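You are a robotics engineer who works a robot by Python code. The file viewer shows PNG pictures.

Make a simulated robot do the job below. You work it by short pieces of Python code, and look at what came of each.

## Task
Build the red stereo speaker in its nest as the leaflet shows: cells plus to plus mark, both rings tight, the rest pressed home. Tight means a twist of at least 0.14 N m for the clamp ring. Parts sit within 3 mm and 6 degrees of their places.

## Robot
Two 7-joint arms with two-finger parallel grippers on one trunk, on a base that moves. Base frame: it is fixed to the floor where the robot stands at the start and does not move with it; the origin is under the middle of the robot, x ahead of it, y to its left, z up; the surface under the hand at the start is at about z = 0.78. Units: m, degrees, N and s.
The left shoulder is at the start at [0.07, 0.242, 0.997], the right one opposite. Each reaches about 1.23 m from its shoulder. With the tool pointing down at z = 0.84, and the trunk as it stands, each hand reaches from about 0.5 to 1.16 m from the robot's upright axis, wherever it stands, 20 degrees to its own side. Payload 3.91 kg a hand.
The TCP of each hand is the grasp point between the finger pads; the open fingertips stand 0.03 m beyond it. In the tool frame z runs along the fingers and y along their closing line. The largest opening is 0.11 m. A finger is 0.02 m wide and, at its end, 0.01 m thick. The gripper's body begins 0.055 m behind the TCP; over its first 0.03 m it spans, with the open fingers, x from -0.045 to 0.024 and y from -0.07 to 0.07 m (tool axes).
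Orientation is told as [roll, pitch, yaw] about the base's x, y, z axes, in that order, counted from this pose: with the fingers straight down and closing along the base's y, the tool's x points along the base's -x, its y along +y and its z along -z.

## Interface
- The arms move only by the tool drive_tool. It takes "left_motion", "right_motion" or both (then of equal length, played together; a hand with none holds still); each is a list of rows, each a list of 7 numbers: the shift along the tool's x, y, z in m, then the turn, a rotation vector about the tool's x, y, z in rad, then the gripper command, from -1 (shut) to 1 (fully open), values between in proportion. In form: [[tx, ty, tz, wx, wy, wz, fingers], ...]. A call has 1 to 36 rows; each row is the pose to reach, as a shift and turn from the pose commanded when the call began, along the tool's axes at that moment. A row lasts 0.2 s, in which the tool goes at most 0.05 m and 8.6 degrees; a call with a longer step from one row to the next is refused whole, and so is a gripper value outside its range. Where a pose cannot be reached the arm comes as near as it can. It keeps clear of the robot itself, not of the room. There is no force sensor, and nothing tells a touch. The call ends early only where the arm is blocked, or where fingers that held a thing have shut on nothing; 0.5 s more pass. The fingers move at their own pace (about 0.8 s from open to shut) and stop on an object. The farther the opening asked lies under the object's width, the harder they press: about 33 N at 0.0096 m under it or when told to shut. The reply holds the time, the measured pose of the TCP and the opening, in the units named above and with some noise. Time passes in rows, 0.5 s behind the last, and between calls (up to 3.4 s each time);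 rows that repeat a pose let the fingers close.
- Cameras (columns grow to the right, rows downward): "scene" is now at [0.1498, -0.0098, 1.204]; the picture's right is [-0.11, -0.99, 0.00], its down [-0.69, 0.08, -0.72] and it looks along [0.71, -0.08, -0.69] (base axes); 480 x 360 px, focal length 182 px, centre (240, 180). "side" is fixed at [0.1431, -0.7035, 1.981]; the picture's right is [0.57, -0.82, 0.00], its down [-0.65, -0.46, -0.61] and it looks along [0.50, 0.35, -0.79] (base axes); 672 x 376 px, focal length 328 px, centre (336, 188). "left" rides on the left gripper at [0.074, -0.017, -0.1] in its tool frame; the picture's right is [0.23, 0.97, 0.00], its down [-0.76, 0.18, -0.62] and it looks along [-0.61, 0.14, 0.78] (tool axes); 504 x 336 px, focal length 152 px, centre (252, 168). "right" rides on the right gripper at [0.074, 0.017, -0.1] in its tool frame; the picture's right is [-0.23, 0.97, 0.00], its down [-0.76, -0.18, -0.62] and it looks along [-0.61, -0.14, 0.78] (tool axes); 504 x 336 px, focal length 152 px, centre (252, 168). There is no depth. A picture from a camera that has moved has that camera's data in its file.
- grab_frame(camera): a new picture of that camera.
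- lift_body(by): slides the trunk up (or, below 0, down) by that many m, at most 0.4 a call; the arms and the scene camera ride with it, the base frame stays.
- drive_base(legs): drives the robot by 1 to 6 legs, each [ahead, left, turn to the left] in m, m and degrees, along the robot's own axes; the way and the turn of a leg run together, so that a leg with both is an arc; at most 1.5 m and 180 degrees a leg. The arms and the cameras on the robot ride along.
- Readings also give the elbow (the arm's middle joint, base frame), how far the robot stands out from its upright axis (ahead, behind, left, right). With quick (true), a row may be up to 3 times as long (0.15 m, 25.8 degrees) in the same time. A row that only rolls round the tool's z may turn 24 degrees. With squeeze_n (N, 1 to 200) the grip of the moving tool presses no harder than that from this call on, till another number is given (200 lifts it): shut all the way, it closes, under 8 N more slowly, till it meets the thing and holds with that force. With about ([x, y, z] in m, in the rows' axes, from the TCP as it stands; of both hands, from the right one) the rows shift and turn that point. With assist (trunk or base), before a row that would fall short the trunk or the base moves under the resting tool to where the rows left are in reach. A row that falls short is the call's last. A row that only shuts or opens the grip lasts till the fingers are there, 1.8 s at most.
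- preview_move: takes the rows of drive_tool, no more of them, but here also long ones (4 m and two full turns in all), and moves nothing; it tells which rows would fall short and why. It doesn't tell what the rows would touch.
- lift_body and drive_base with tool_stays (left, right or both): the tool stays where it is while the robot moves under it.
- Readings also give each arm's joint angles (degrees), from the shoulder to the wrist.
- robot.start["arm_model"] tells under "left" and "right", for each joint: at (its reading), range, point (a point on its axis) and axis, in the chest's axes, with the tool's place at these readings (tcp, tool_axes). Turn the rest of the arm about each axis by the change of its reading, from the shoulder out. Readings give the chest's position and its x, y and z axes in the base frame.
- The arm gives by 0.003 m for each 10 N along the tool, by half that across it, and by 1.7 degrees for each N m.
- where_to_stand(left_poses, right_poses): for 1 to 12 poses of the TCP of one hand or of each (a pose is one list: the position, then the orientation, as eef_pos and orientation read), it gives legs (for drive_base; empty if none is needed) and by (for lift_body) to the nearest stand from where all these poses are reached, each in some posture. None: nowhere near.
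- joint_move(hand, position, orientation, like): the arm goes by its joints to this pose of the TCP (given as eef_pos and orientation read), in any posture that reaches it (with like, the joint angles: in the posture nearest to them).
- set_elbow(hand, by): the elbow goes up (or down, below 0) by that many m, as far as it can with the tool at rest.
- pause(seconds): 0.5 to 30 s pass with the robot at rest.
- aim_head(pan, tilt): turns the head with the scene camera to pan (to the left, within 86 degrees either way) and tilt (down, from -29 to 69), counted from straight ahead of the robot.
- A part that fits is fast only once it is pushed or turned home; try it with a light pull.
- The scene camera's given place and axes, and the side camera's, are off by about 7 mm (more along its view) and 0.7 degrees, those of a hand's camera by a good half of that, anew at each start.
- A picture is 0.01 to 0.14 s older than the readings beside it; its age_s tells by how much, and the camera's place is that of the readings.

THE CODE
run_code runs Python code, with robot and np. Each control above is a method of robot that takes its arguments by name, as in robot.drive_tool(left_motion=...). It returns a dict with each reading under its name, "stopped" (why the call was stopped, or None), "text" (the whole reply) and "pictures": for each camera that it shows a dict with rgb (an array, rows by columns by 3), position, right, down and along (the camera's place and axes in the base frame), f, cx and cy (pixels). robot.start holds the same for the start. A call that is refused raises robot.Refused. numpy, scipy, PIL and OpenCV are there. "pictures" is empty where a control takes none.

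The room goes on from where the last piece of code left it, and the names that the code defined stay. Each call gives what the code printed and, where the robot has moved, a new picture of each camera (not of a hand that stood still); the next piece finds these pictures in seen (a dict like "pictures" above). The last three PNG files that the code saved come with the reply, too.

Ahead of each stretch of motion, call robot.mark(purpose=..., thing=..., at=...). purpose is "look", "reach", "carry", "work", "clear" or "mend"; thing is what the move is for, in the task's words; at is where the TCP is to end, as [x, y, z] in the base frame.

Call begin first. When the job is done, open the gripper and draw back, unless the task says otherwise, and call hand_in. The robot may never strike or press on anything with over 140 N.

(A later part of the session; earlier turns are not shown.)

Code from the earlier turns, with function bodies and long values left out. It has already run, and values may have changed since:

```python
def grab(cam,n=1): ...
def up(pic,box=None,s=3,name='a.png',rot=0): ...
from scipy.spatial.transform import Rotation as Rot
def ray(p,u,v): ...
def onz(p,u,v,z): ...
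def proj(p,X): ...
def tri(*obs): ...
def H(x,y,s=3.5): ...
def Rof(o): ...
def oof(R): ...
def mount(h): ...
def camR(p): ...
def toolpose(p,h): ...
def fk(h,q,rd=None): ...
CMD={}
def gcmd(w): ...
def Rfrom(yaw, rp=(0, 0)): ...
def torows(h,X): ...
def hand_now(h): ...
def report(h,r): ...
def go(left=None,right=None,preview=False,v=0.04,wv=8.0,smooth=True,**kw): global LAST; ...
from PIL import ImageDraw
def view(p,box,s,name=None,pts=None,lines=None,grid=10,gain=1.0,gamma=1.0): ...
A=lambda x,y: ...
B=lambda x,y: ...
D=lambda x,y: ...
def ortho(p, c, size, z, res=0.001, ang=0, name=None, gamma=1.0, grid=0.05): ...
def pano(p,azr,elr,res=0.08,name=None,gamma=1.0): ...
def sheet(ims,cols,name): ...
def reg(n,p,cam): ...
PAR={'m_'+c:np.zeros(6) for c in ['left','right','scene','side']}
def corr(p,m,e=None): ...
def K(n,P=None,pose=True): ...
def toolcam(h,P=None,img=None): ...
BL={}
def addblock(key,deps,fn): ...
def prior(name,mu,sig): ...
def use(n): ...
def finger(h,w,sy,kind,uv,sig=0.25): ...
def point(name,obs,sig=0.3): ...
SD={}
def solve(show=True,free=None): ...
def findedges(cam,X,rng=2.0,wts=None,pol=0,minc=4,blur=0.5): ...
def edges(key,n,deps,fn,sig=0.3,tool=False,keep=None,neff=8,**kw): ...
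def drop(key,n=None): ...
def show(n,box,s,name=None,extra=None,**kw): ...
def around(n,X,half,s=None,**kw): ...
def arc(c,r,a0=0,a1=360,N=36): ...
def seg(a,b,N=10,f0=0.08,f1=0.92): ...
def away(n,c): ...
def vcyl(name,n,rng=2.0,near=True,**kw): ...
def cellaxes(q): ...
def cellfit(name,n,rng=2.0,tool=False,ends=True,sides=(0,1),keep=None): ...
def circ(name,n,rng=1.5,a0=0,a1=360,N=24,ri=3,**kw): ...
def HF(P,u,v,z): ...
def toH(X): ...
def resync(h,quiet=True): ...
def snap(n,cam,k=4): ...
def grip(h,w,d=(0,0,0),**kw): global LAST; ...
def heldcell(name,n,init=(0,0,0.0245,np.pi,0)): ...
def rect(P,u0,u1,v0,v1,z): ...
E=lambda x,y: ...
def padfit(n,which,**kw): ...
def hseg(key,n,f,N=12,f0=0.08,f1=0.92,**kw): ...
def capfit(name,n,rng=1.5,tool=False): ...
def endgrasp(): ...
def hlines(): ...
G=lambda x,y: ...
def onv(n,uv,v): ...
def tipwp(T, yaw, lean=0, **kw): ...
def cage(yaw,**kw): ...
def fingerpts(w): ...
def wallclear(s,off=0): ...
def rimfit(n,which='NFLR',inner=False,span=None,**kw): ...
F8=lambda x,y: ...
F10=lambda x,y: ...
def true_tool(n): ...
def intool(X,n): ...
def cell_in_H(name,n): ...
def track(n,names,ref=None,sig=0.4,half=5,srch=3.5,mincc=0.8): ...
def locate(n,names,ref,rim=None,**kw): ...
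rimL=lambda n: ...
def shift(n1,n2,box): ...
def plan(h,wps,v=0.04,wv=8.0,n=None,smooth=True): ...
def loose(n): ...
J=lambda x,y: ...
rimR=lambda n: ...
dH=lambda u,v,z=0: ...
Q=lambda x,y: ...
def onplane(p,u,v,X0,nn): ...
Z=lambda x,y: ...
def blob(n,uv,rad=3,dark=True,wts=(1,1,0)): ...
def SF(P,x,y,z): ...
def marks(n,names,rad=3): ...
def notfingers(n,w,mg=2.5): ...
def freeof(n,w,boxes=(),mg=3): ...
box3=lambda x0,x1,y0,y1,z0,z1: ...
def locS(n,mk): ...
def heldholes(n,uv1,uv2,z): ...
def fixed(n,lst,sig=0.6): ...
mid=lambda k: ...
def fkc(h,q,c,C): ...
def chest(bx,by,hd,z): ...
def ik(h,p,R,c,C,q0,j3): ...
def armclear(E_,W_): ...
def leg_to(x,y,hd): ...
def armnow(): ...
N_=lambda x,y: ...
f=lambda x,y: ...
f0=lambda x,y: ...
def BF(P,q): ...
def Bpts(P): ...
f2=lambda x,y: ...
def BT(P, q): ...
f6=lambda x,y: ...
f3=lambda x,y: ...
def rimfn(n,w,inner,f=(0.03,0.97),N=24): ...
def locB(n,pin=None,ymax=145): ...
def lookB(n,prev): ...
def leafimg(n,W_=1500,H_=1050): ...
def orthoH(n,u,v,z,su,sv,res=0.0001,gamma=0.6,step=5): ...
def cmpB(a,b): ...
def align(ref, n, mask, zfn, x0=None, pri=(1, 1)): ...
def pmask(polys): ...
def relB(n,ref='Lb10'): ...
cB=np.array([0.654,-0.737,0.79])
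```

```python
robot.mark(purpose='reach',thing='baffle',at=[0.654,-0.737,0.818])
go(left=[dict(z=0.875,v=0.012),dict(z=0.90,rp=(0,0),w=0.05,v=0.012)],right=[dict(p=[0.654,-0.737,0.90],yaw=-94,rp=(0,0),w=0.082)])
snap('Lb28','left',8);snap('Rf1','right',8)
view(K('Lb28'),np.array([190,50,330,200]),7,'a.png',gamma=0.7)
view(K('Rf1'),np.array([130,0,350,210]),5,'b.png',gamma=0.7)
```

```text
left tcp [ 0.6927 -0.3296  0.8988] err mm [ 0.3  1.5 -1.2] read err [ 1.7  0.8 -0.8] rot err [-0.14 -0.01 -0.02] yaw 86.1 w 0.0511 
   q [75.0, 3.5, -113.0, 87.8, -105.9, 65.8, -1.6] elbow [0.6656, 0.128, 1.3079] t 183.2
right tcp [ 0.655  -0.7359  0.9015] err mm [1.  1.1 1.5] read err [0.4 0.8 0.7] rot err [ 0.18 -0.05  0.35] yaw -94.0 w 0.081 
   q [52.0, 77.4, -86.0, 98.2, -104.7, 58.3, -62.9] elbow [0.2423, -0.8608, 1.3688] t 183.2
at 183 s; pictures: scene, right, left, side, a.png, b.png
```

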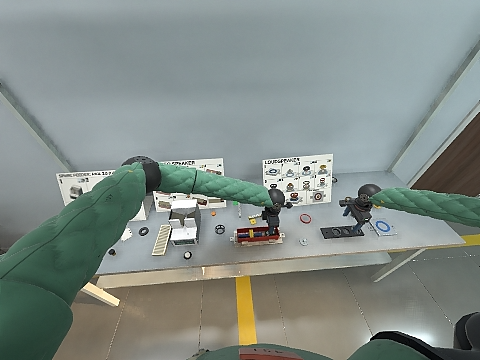

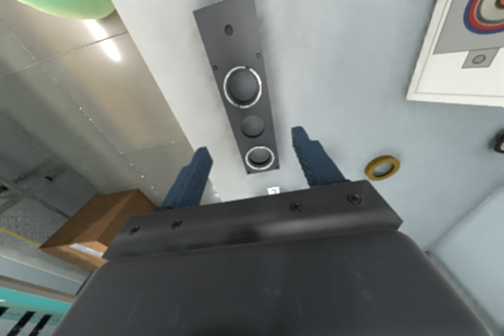

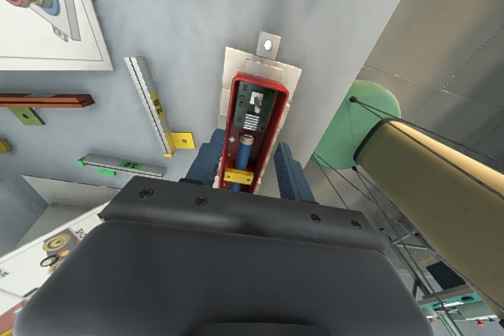

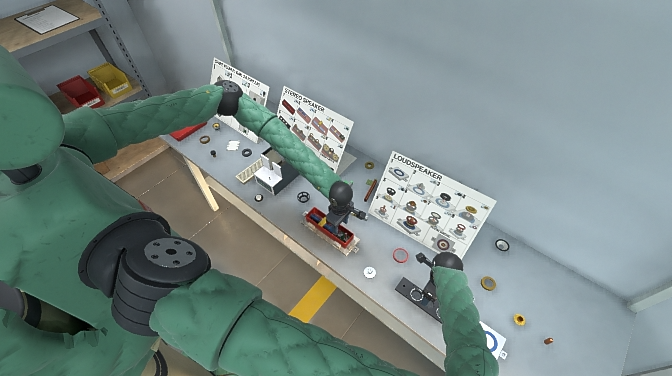

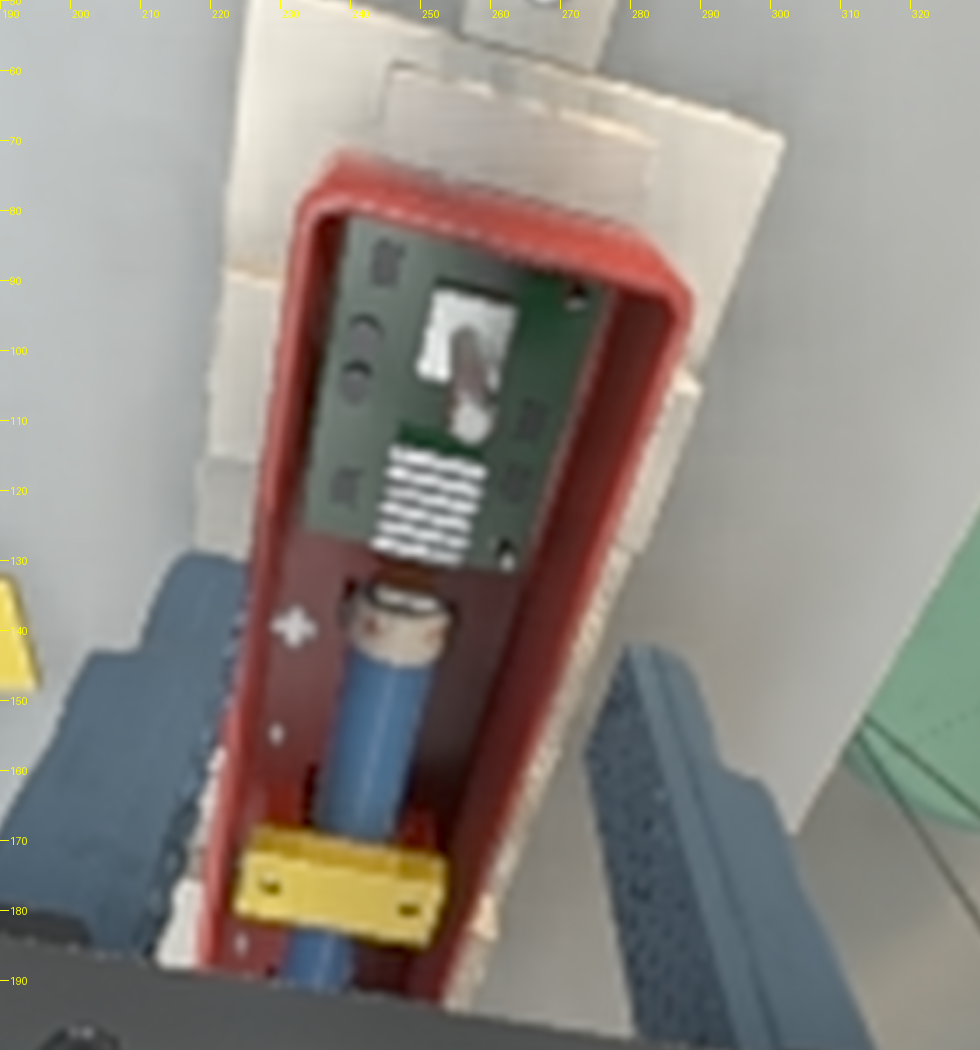

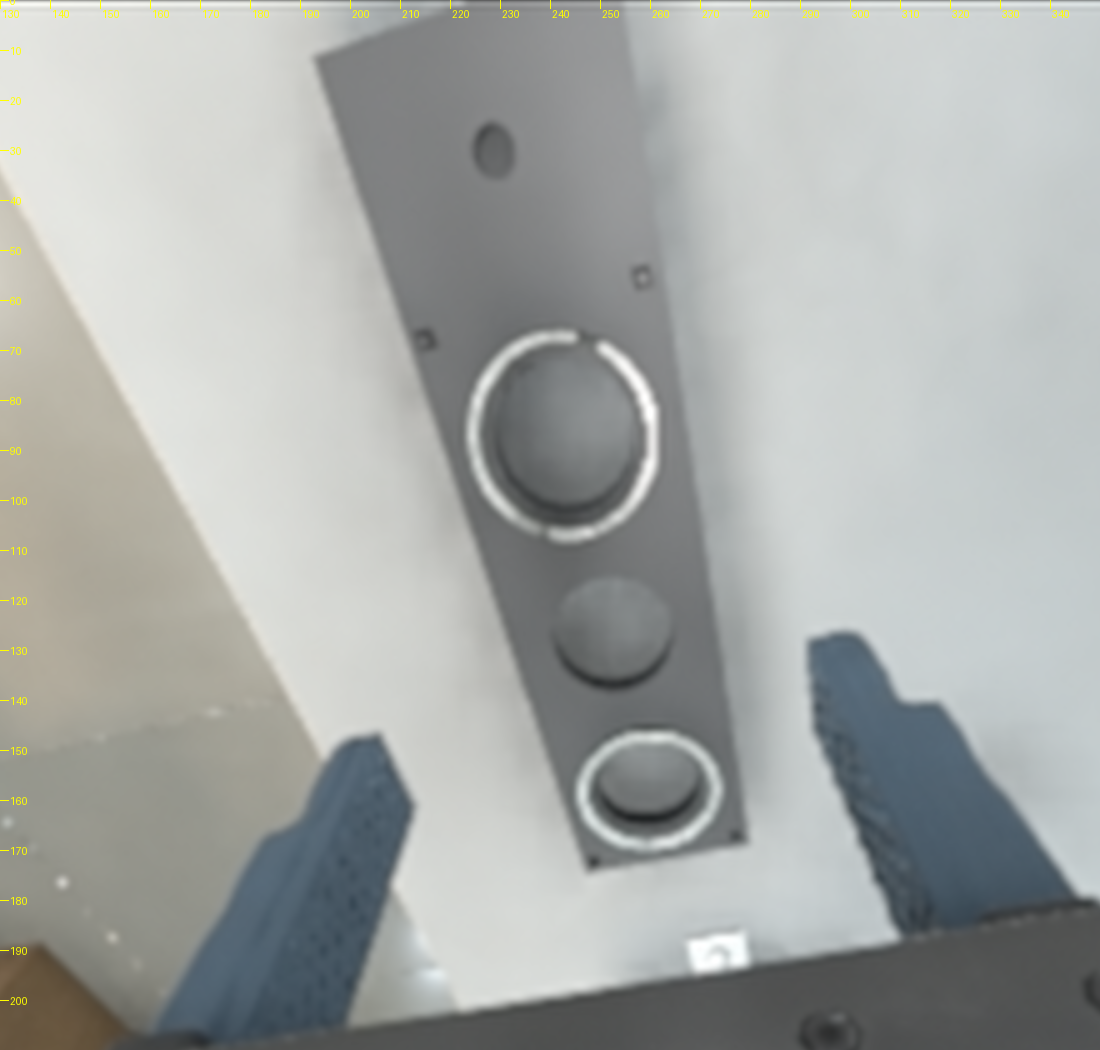

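```python
sheet([view(K('Rf1'),np.array([185,0,285,112]),9,gamma=0.6,grid=5),view(K('Rf1'),np.array([215,100,295,180]),12,gamma=0.6,grid=5)],2,'a.png')
view(K('R18'),np.array([185,0,285,160]),8,'b.png',gamma=0.6,grid=5)
ims=[]
for n in ('r0','R1','R6','R14','s1','s18','sd','L6'):
    uv=proj(K(n),np.array([0.66,-0.66,0.79]));print(n,np.round(uv))
    if n in('r0','R6','s1','sd'): ims.append(around(n,np.array([0.657,-0.70,0.79]),45,s=8,gamma=0.6))
sheet(ims,2,'c.png')
```

```text
r0 [62. 44.]
R1 [-138.   66.]
R6 [ -6. 176.]
R14 [-27. 185.]
s1 [344. 176.]
s18 [330. 200.]
sd [408. 289.]
L6 [1294.  -66.]
at 183 s; pictures: a.png, b.png, c.png
```

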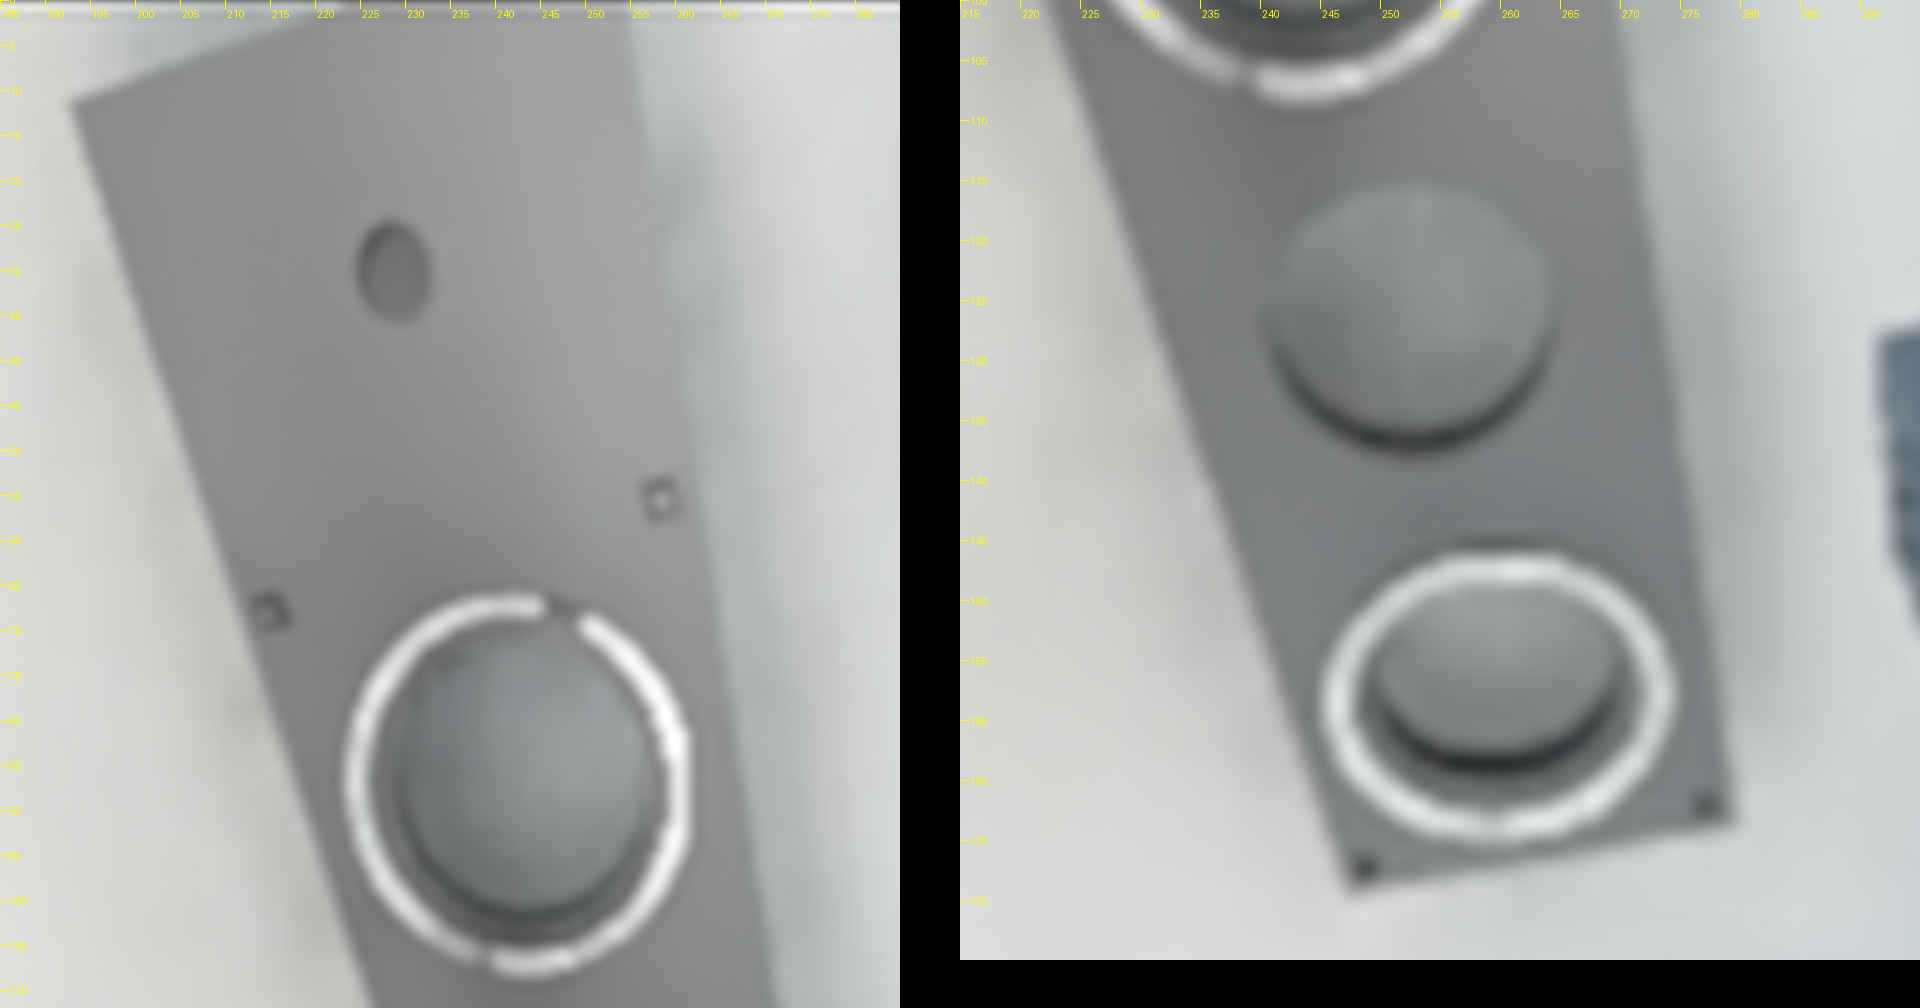

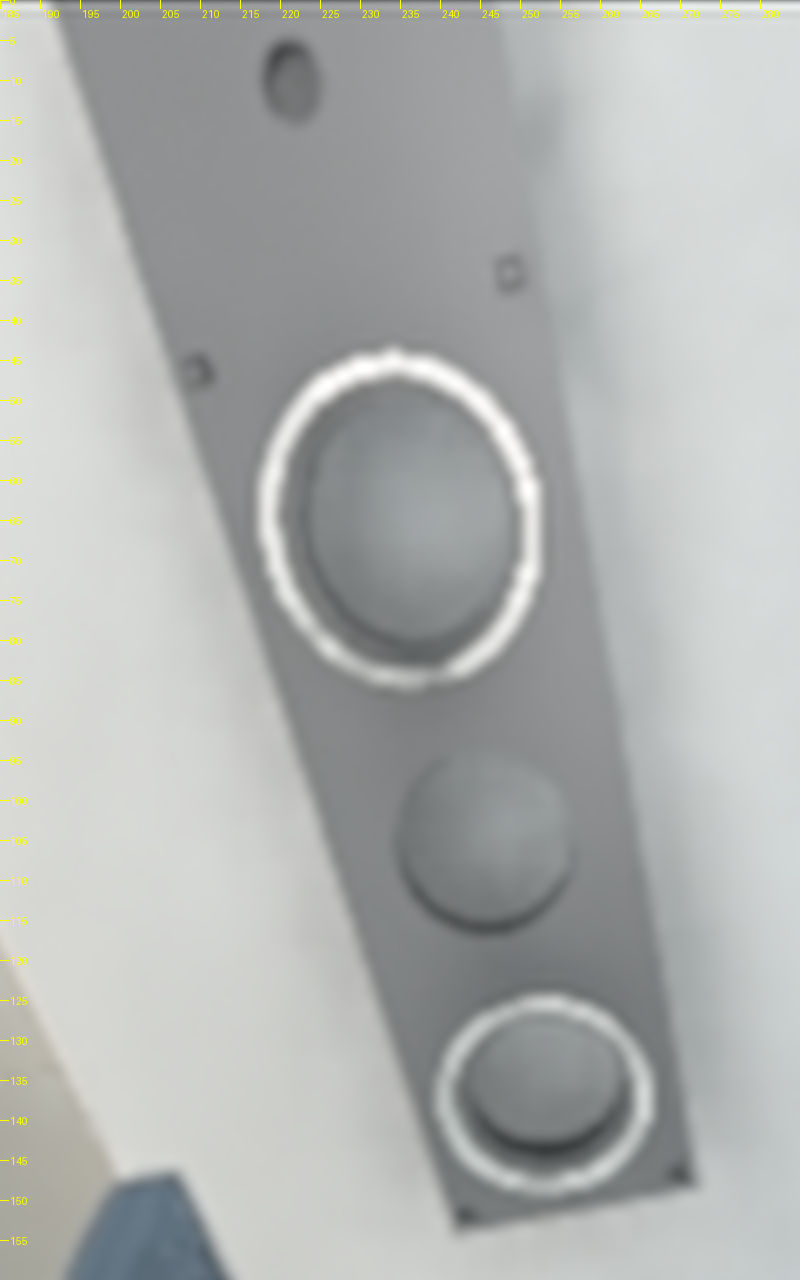

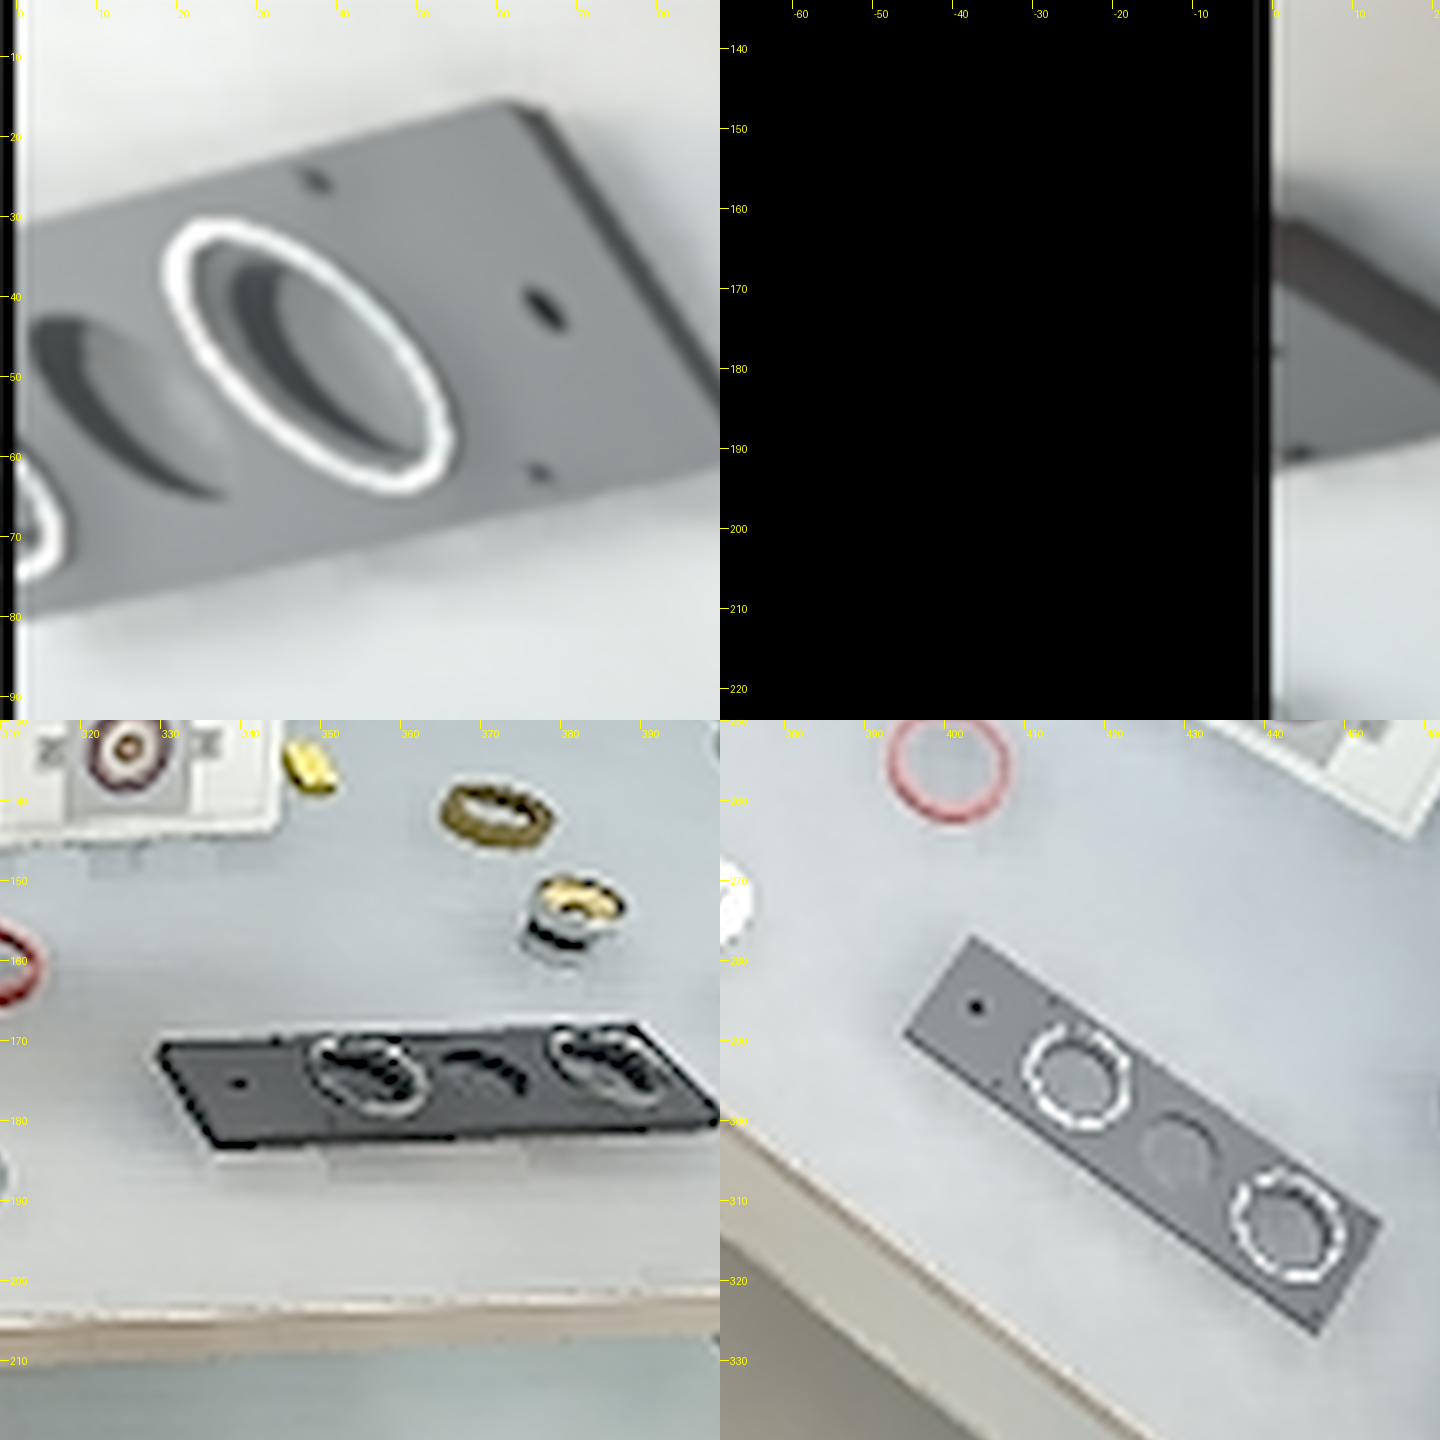

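```python
PAR['F']=np.array([0.654,-0.737,0.789,np.radians(176)])
PAR['Fd']=np.array([0.107,0.030,0.085,0.058,-0.103,0.026,0.006]) # hl,hw,knob u,sock u0,u1,v,thick
def FF(P,q):
    b=P['F'];a=b[3];q=np.asarray(q,float);return b[:3]+q@np.array([[np.sin(a),-np.cos(a),0],[np.cos(a),np.sin(a),0],[0,0,1]])
def Fpts(P):
    d=P['Fd'];return dict(A=(d[0],d[1],0),Ab=(d[0],d[1],-d[6]),B=(d[0],-d[1],0),C=(-d[0],d[1],0),D=(-d[0],-d[1],0),k=(d[2],0,0),s1=(d[3],d[5],0),s2=(d[3],-d[5],0),s3=(d[4],d[5],0),s4=(d[4],-d[5],0))
OF={'Rf1':dict(A=(192.8,11.2),k=(228.8,30.1),s1=(215.0,67.9),s2=(258.4,55.4),s3=(248.7,172.4),s4=(277.2,167.2),C=(247.4,174.7),D=(279.9,168.75)),
 'R18':dict(k=(221.5,10.25),s1=(209.75,46.5),s2=(248.75,34.1),s3=(243.25,152.0),s4=(269.9,146.75),C=(242.0,154.25),D=(272.5,148.4)),
 'r0':dict(k=(66.25,41.6),s1=(37.4,25.6),s2=(65.4,62.25),A=(61.25,15.25),Ab=(65.9,16.75))}
for n,o in OF.items():
    if n!='r0': loose(n)
    addblock(('F',n),use(n)+['F','Fd'],lambda P,n=n,o=o:(proj(K(n,P),FF(P,[Fpts(P)[k] for k in o]))-np.array(list(o.values())))/0.3)
fr=['F','Fd','e_Rf1','e_R18']
solve(False,free=fr)
def repF():
    print(PAR['F'][:3],np.degrees(PAR['F'][3]),SD['F']);print(np.round(PAR['Fd']*1000,1),np.round(SD['Fd']*1000,1))
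    for n in OF: print(n,np.round(PAR['e_'+n][:3]*1000,1),np.round(BL[('F',n)][1](PAR),1).ravel())
repF();print(PAR['zt'],PAR['Hd'])
def orthoF(n,u,v,z,su,sv,res=0.0001,gamma=0.6,step=5):
    c=FF(PAR,(u,v,z));im=ortho(K(n),c,(sv,su),c[2],res,np.degrees(PAR['F'][3]),gamma=gamma);d=ImageDraw.Draw(im)
    for a in range(-200,200,step):
        x=im.width/2+(a/1000-u)/res;y=im.height/2-(a/1000-v)/res
        d.line([(x,0),(x,8)],fill=(255,0,0));d.text((x+2,8),str(a),fill=(255,0,0));d.line([(0,y),(8,y)],fill=(255,0,0));d.text((10,y-5),str(a),fill=(255,0,0))
    return im
sheet([orthoF(n,0,0,0,0.236,0.076,res=0.000125) for n in ('Rf1','R18','r0')],1,'a.png')
```

```text
[ 0.6546 -0.7301  0.7953] 176.08689210082667 [0.0004 0.0014 0.0011 0.0031]
[ 106.4   29.1   85.5   58.6 -101.8   25.3    8.9] [0.6 0.2 0.6 0.4 0.7 0.2 0.6]
Rf1 [-0.7 -0.4  0.6] [-0.3 -0.6 -0.4  0.5  0.6  0.2  0.4  0.1  0.6 -0.1 -0.2  0.1  0.1 -0.3 -0.8  0.3]
R18 [-0.1  0.3 -0. ] [-0.5 -0.6  0.2  0.1  0.6  0.7  0.4 -0.  -0.3 -0.2  0.3  0.3 -0.9 -0.2]
r0 [-0.6  0.3 -0.4] [-0.8  0.3  1.2 -0.6  1.7  0.2 -2.1  1.1  0.2 -1. ]
[0.7814] [ 0.107   0.0298  0.0379 -0.0683  0.0025  0.0277  0.0058]
at 183 s; pictures: a.png
```

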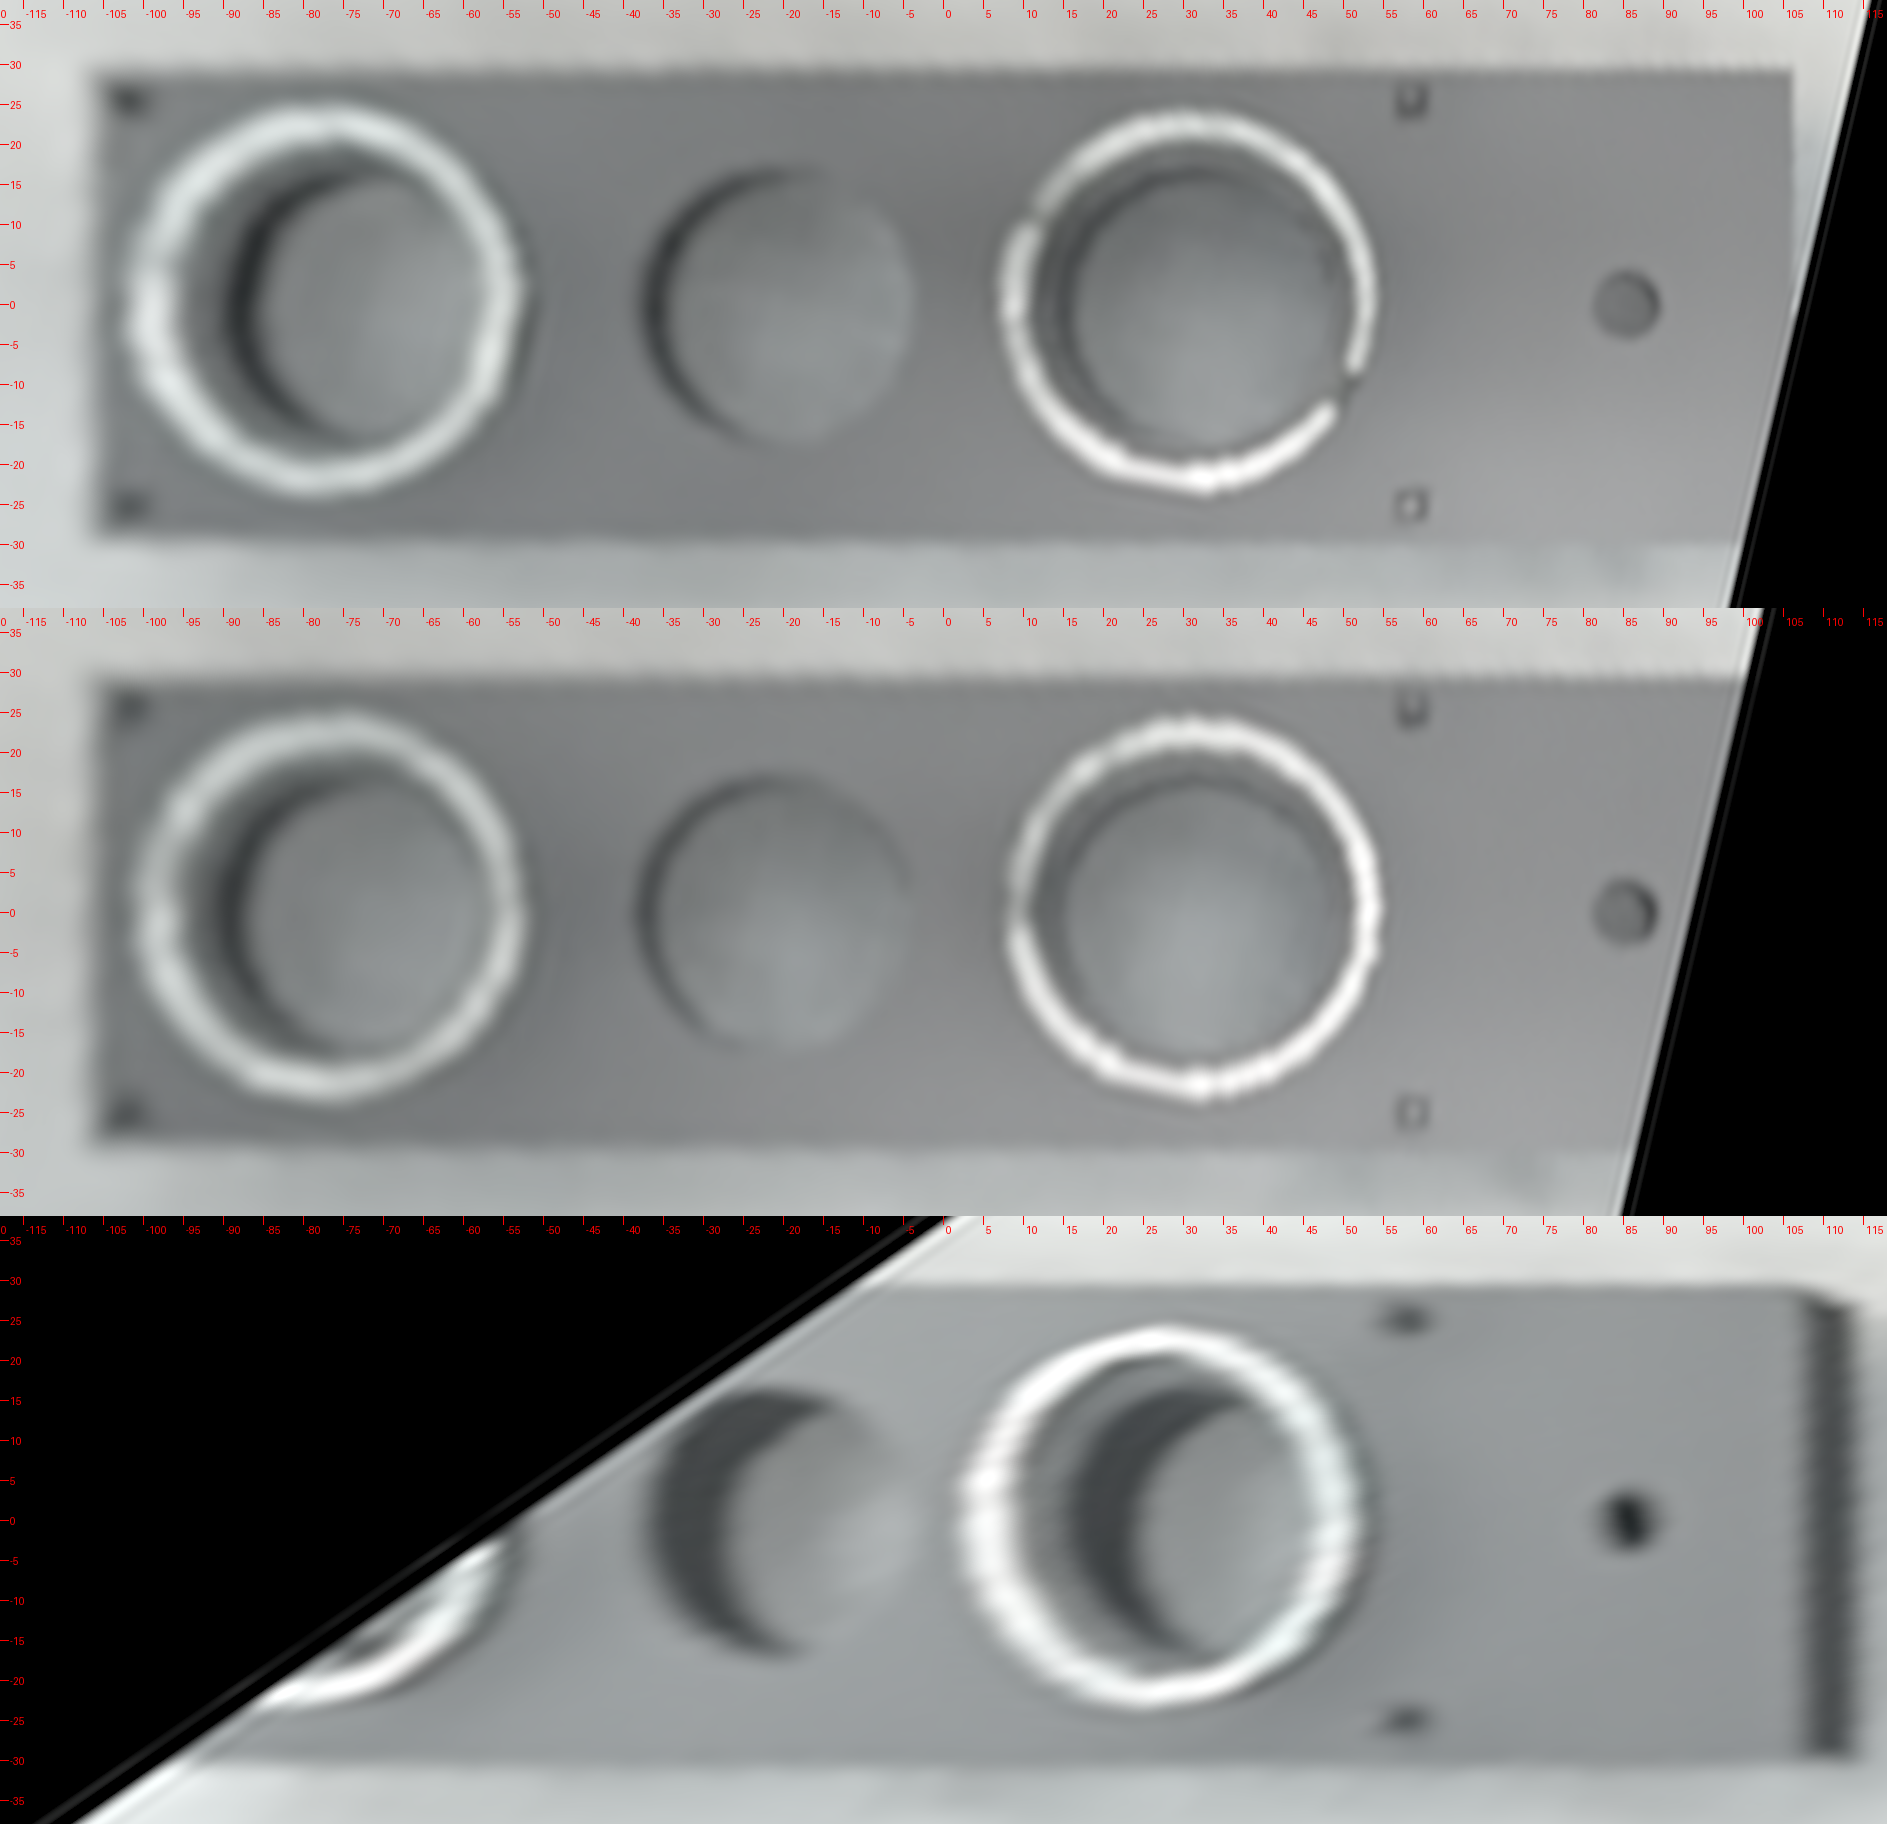

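```python
t,R=true_tool('Rf1');off=t-CMD['right']['p'];yawerr=np.degrees(Rot.from_matrix(R@CMD['right']['R'].T).as_rotvec()[2]);print(off*1000,yawerr,PAR['drvL'],PAR['drvR'],PAR['ringL'],PAR['ringR'])
T=FF(PAR,(0.002,0,0.024))-off
WL=[dict(p=[0.72,-0.08,0.995]),dict(p=[0.78,0.22,0.995]),dict(p=[PAR['drvL'][0],PAR['drvL'][1],0.885],w=0.056)]
WR=[dict(p=T+[0,0,0.03],yaw=-93.9-yawerr,v=0.02),dict(p=T,v=0.01,w=0.074),dict(t=18)]
robot.mark(purpose='reach',thing='baffle',at=T.tolist())
go(left=WL,right=WR)
snap('Ld1','left',8);snap('Rf2','right',8)
around('Ld1',PAR['drvL'][:3],32,s=14,name='a.png',gamma=0.8)
view(K('Rf2'),np.array([150,0,350,215]),6,'b.png',gamma=0.7,pts=FF(PAR,list(Fpts(PAR).values())))
```

```text
[0.1318 0.765  2.1836] 0.18941136345592763 [0.863  0.5961 0.8086 0.0144] [ 0.7474 -0.8581  0.8086  0.0143] [0.7667 0.5846 0.7927 0.0257] [ 0.8539 -0.8993  0.7927  0.0258]
left tcp [0.8624 0.5966 0.8835] err mm [-0.6  0.5 -1.5] read err [ 0.3 -1.3 -2.3] rot err [ 0.01 -0.15  0.07] yaw 86.1 w 0.0544 
   q [76.6, 59.4, -116.5, 64.0, -78.2, 52.4, -90.1] elbow [0.4478, 0.5868, 1.3723] t 189.8
right tcp [ 0.6555 -0.7287  0.8205] err mm [0.9 0.2 3.4] read err [-1.   0.1  1.4] rot err [-0.21  0.27  0.16] yaw -94.1 w 0.075 
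   q [49.0, 71.7, -89.3, 90.8, -106.1, 52.2, -62.8] elbow [0.2751, -0.844, 1.3298] t 189.8
at 190 s; pictures: scene, right, left, side, a.png, b.png
```

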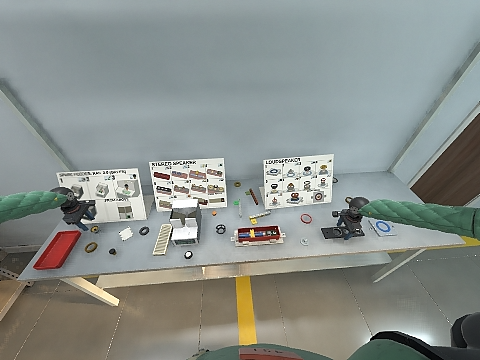

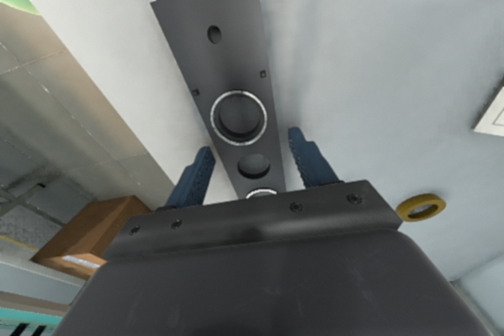

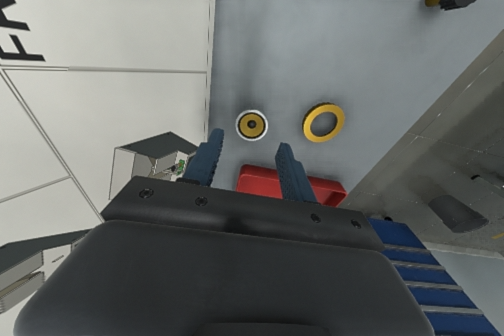

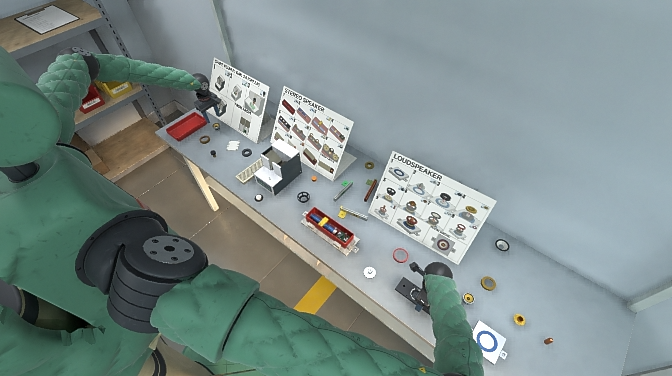

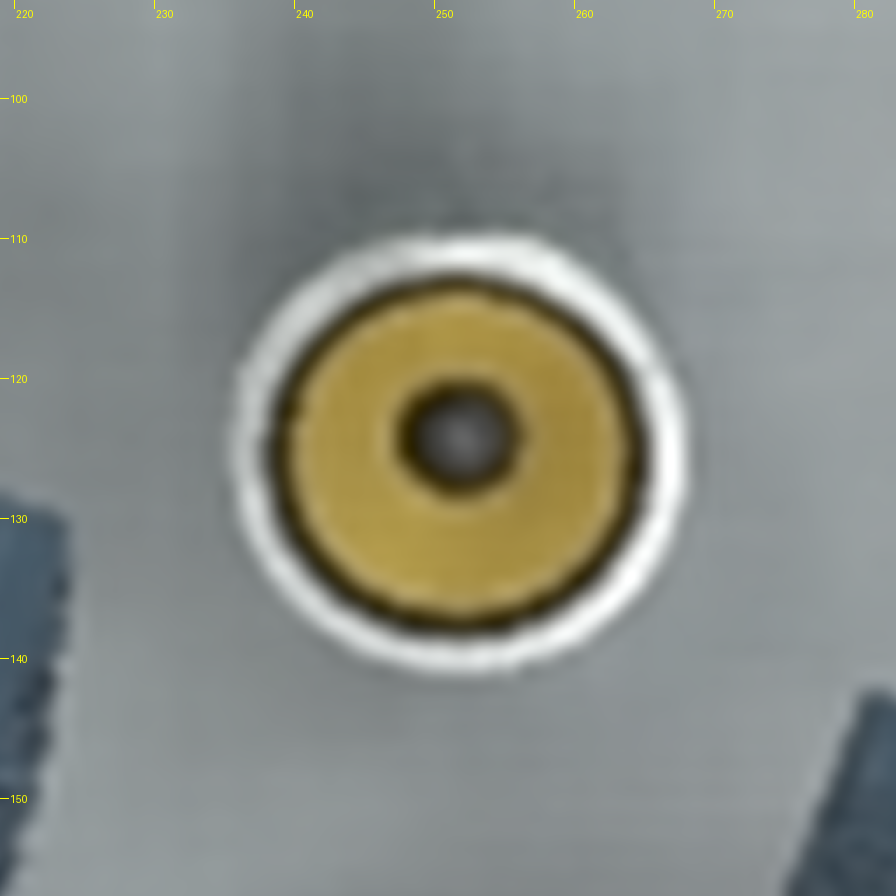

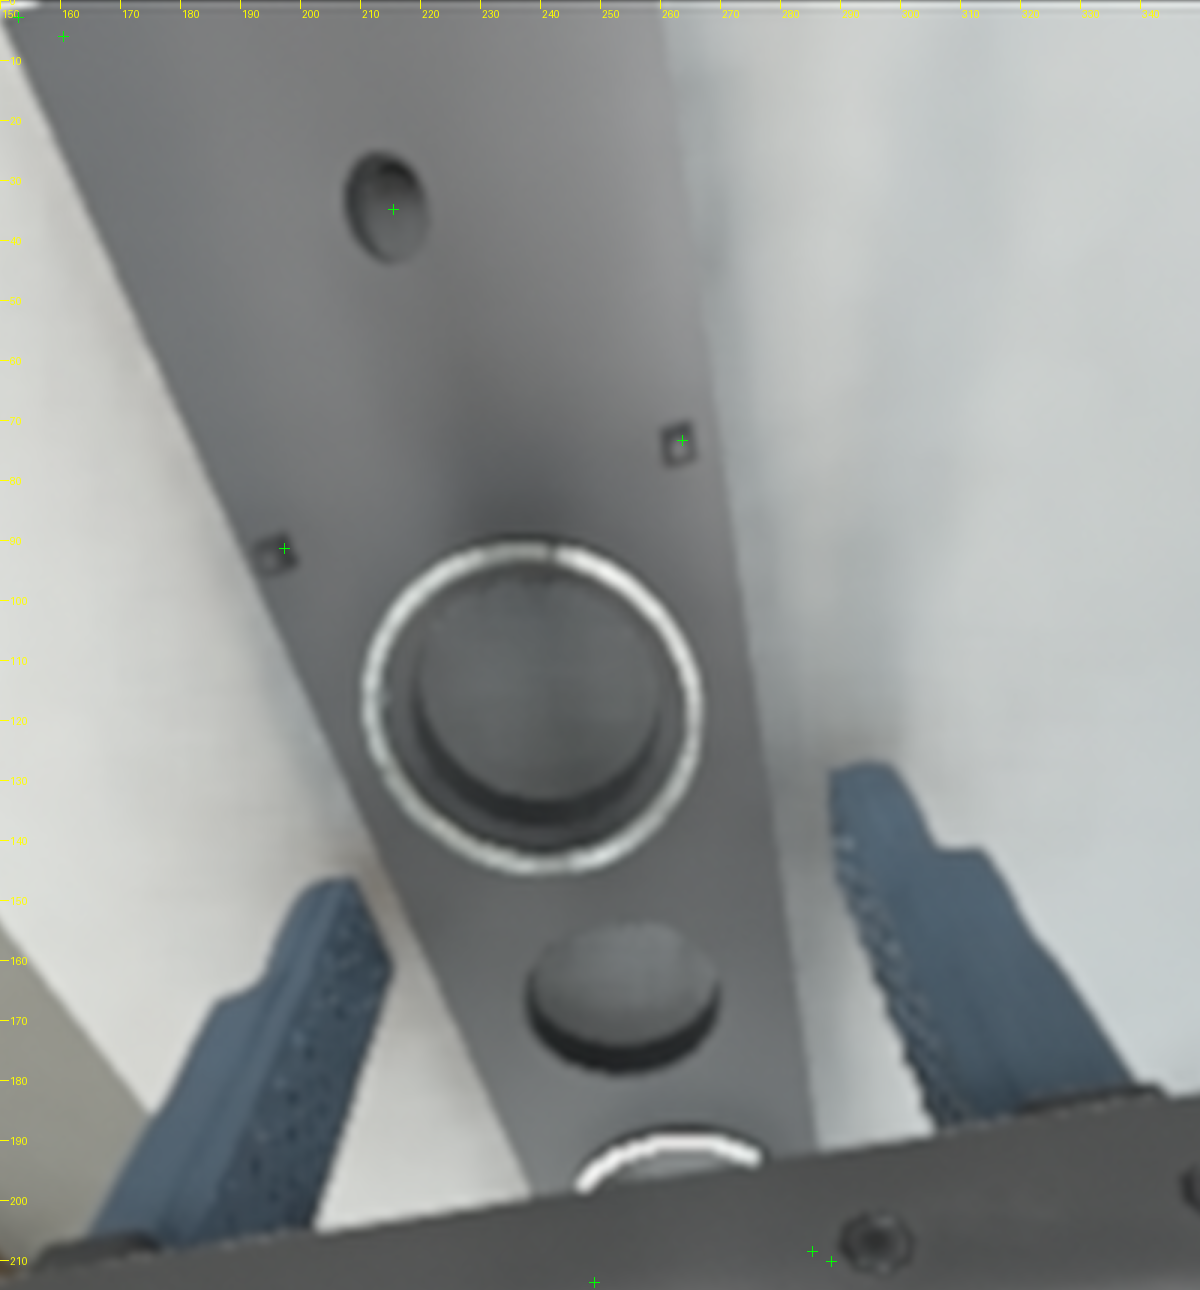

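```python
OF['Rf2']=dict(k=(214.3,34.5),s1=(196.0,92.5),s2=(263.0,74.2))
n='Rf2';loose(n);addblock(('F',n),use(n)+['F','Fd'],lambda P,n=n,o=OF[n]:(proj(K(n,P),FF(P,[Fpts(P)[k] for k in o]))-np.array(list(o.values())))/0.3)
PAR['Fe']=np.array([-0.0213,0.0533,0.0232,0.0207,0.005,0.0172,0.0172,0.008,0.0043])# tweeter u, spacing, r_out,r_in,h, tw r, drv r, thick, knob r
fr=['F','Fd','Fe','e_Rf1','e_R18','e_Rf2'];solve(False,free=fr)
def bafedges(n,T=FF,deps=['F'],tool=False,ymax=185,rng=1.5,holes=True):
    kp=lambda m:m[:,1]<ymax;D=deps+['Fd','Fe'];kw=dict(tool=tool,keep=kp,rng=rng)
    for nm,s in (('p',1),('m',-1)): edges('F_side'+nm,n,D,lambda P,s=s:T(P,seg((-P['Fd'][0],s*P['Fd'][1],0),(P['Fd'][0],s*P['Fd'][1],0),40,0.03,0.97)),**kw)
    for nm,s in (('a',1),('b',-1)):
        edges('F_co'+nm,n,D,lambda P,s=s:T(P,arc((P['Fe'][0]+s*P['Fe'][1],0,P['Fe'][4]),P['Fe'][2],0,360,32)),wts=(.3,.6,.1),pol=1,**kw)
        edges('F_ci'+nm,n,D,lambda P,s=s:T(P,arc((P['Fe'][0]+s*P['Fe'][1],0,P['Fe'][4]),P['Fe'][3],0,360,32)),wts=(.3,.6,.1),pol=-1,**kw)
    if holes:
        edges('F_tw',n,D,lambda P:T(P,arc((P['Fe'][0],0,0),P['Fe'][5],100,260,16)),wts=(.3,.6,.1),pol=-1,**kw)
        edges('F_twb',n,D,lambda P:T(P,arc((P['Fe'][0],0,-P['Fe'][7]),P['Fe'][5],125,235,12)),wts=(.3,.6,.1),pol=1,**kw)
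        edges('F_dr',n,D,lambda P:T(P,arc((P['Fe'][0]+P['Fe'][1],0,0),P['Fe'][6],100,260,16)),wts=(.3,.6,.1),pol=-1,**kw)
        edges('F_drb',n,D,lambda P:T(P,arc((P['Fe'][0]+P['Fe'][1],0,-P['Fe'][7]),P['Fe'][6],125,235,12)),wts=(.3,.6,.1),pol=1,**kw)
prior('Fe',PAR['Fe'],[.003]*9)
for it in range(3):
    bafedges('Rf2',ymax=197);bafedges('Rf1',holes=False);bafedges('R18',holes=False);bafedges('r0');solve(False,free=fr)
repF();print(np.round(PAR['Fe']*1000,2),np.round(SD['Fe']*1000,2))
print('centre in tool',intool(FF(PAR,(0,0,0)),'Rf2')*1000,'knob',intool(FF(PAR,(0.085,0,0)),'Rf2')*1000)
show('Rf2',np.array([150,0,350,215]),6,'b.png',gamma=0.7)
```

```text
[ 0.655  -0.7303  0.7948] 176.06654521801704 [0.0002 0.001  0.0008 0.001 ]
[ 106.8   30.    86.    58.8 -102.1   25.4    8.7] [0.4 0.1 0.4 0.3 0.5 0.1 0.6]
Rf1 [-0.4 -0.2  1.2] [-1.6  0.3  0.5  0.2  1.4  0.3  1.2  0.4  0.6 -0.3 -0.1  0.1 -1.2 -0.1  0.7  0.1]
R18 [0.3 0.5 0.5] [-0.1 -0.8  0.7  0.5  1.2  1.2  0.4  0.1 -0.3 -0.1 -1.   0.7  0.4 -0.2]
r0 [-0.6  0.3 -0.4] [ 1.3  1.3  2.9  0.2  3.4  1.2 -1.5 -0.2  0.3 -2.3]
Rf2 [ 0.8 -0.  -1.6] [ 0.4  0.4  1.7 -0.9  1.4 -1.2]
[-21.14  53.04  22.97  20.04   4.64  17.02  17.36   8.91   4.3 ] [0.24 0.19 0.09 0.08 0.2  0.16 0.12 0.15 3.  ]
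centre in tool [-1.6528 -0.9737 24.0014] knob [83.3465 -1.163  23.7071]
at 190 s; pictures: b.png
```

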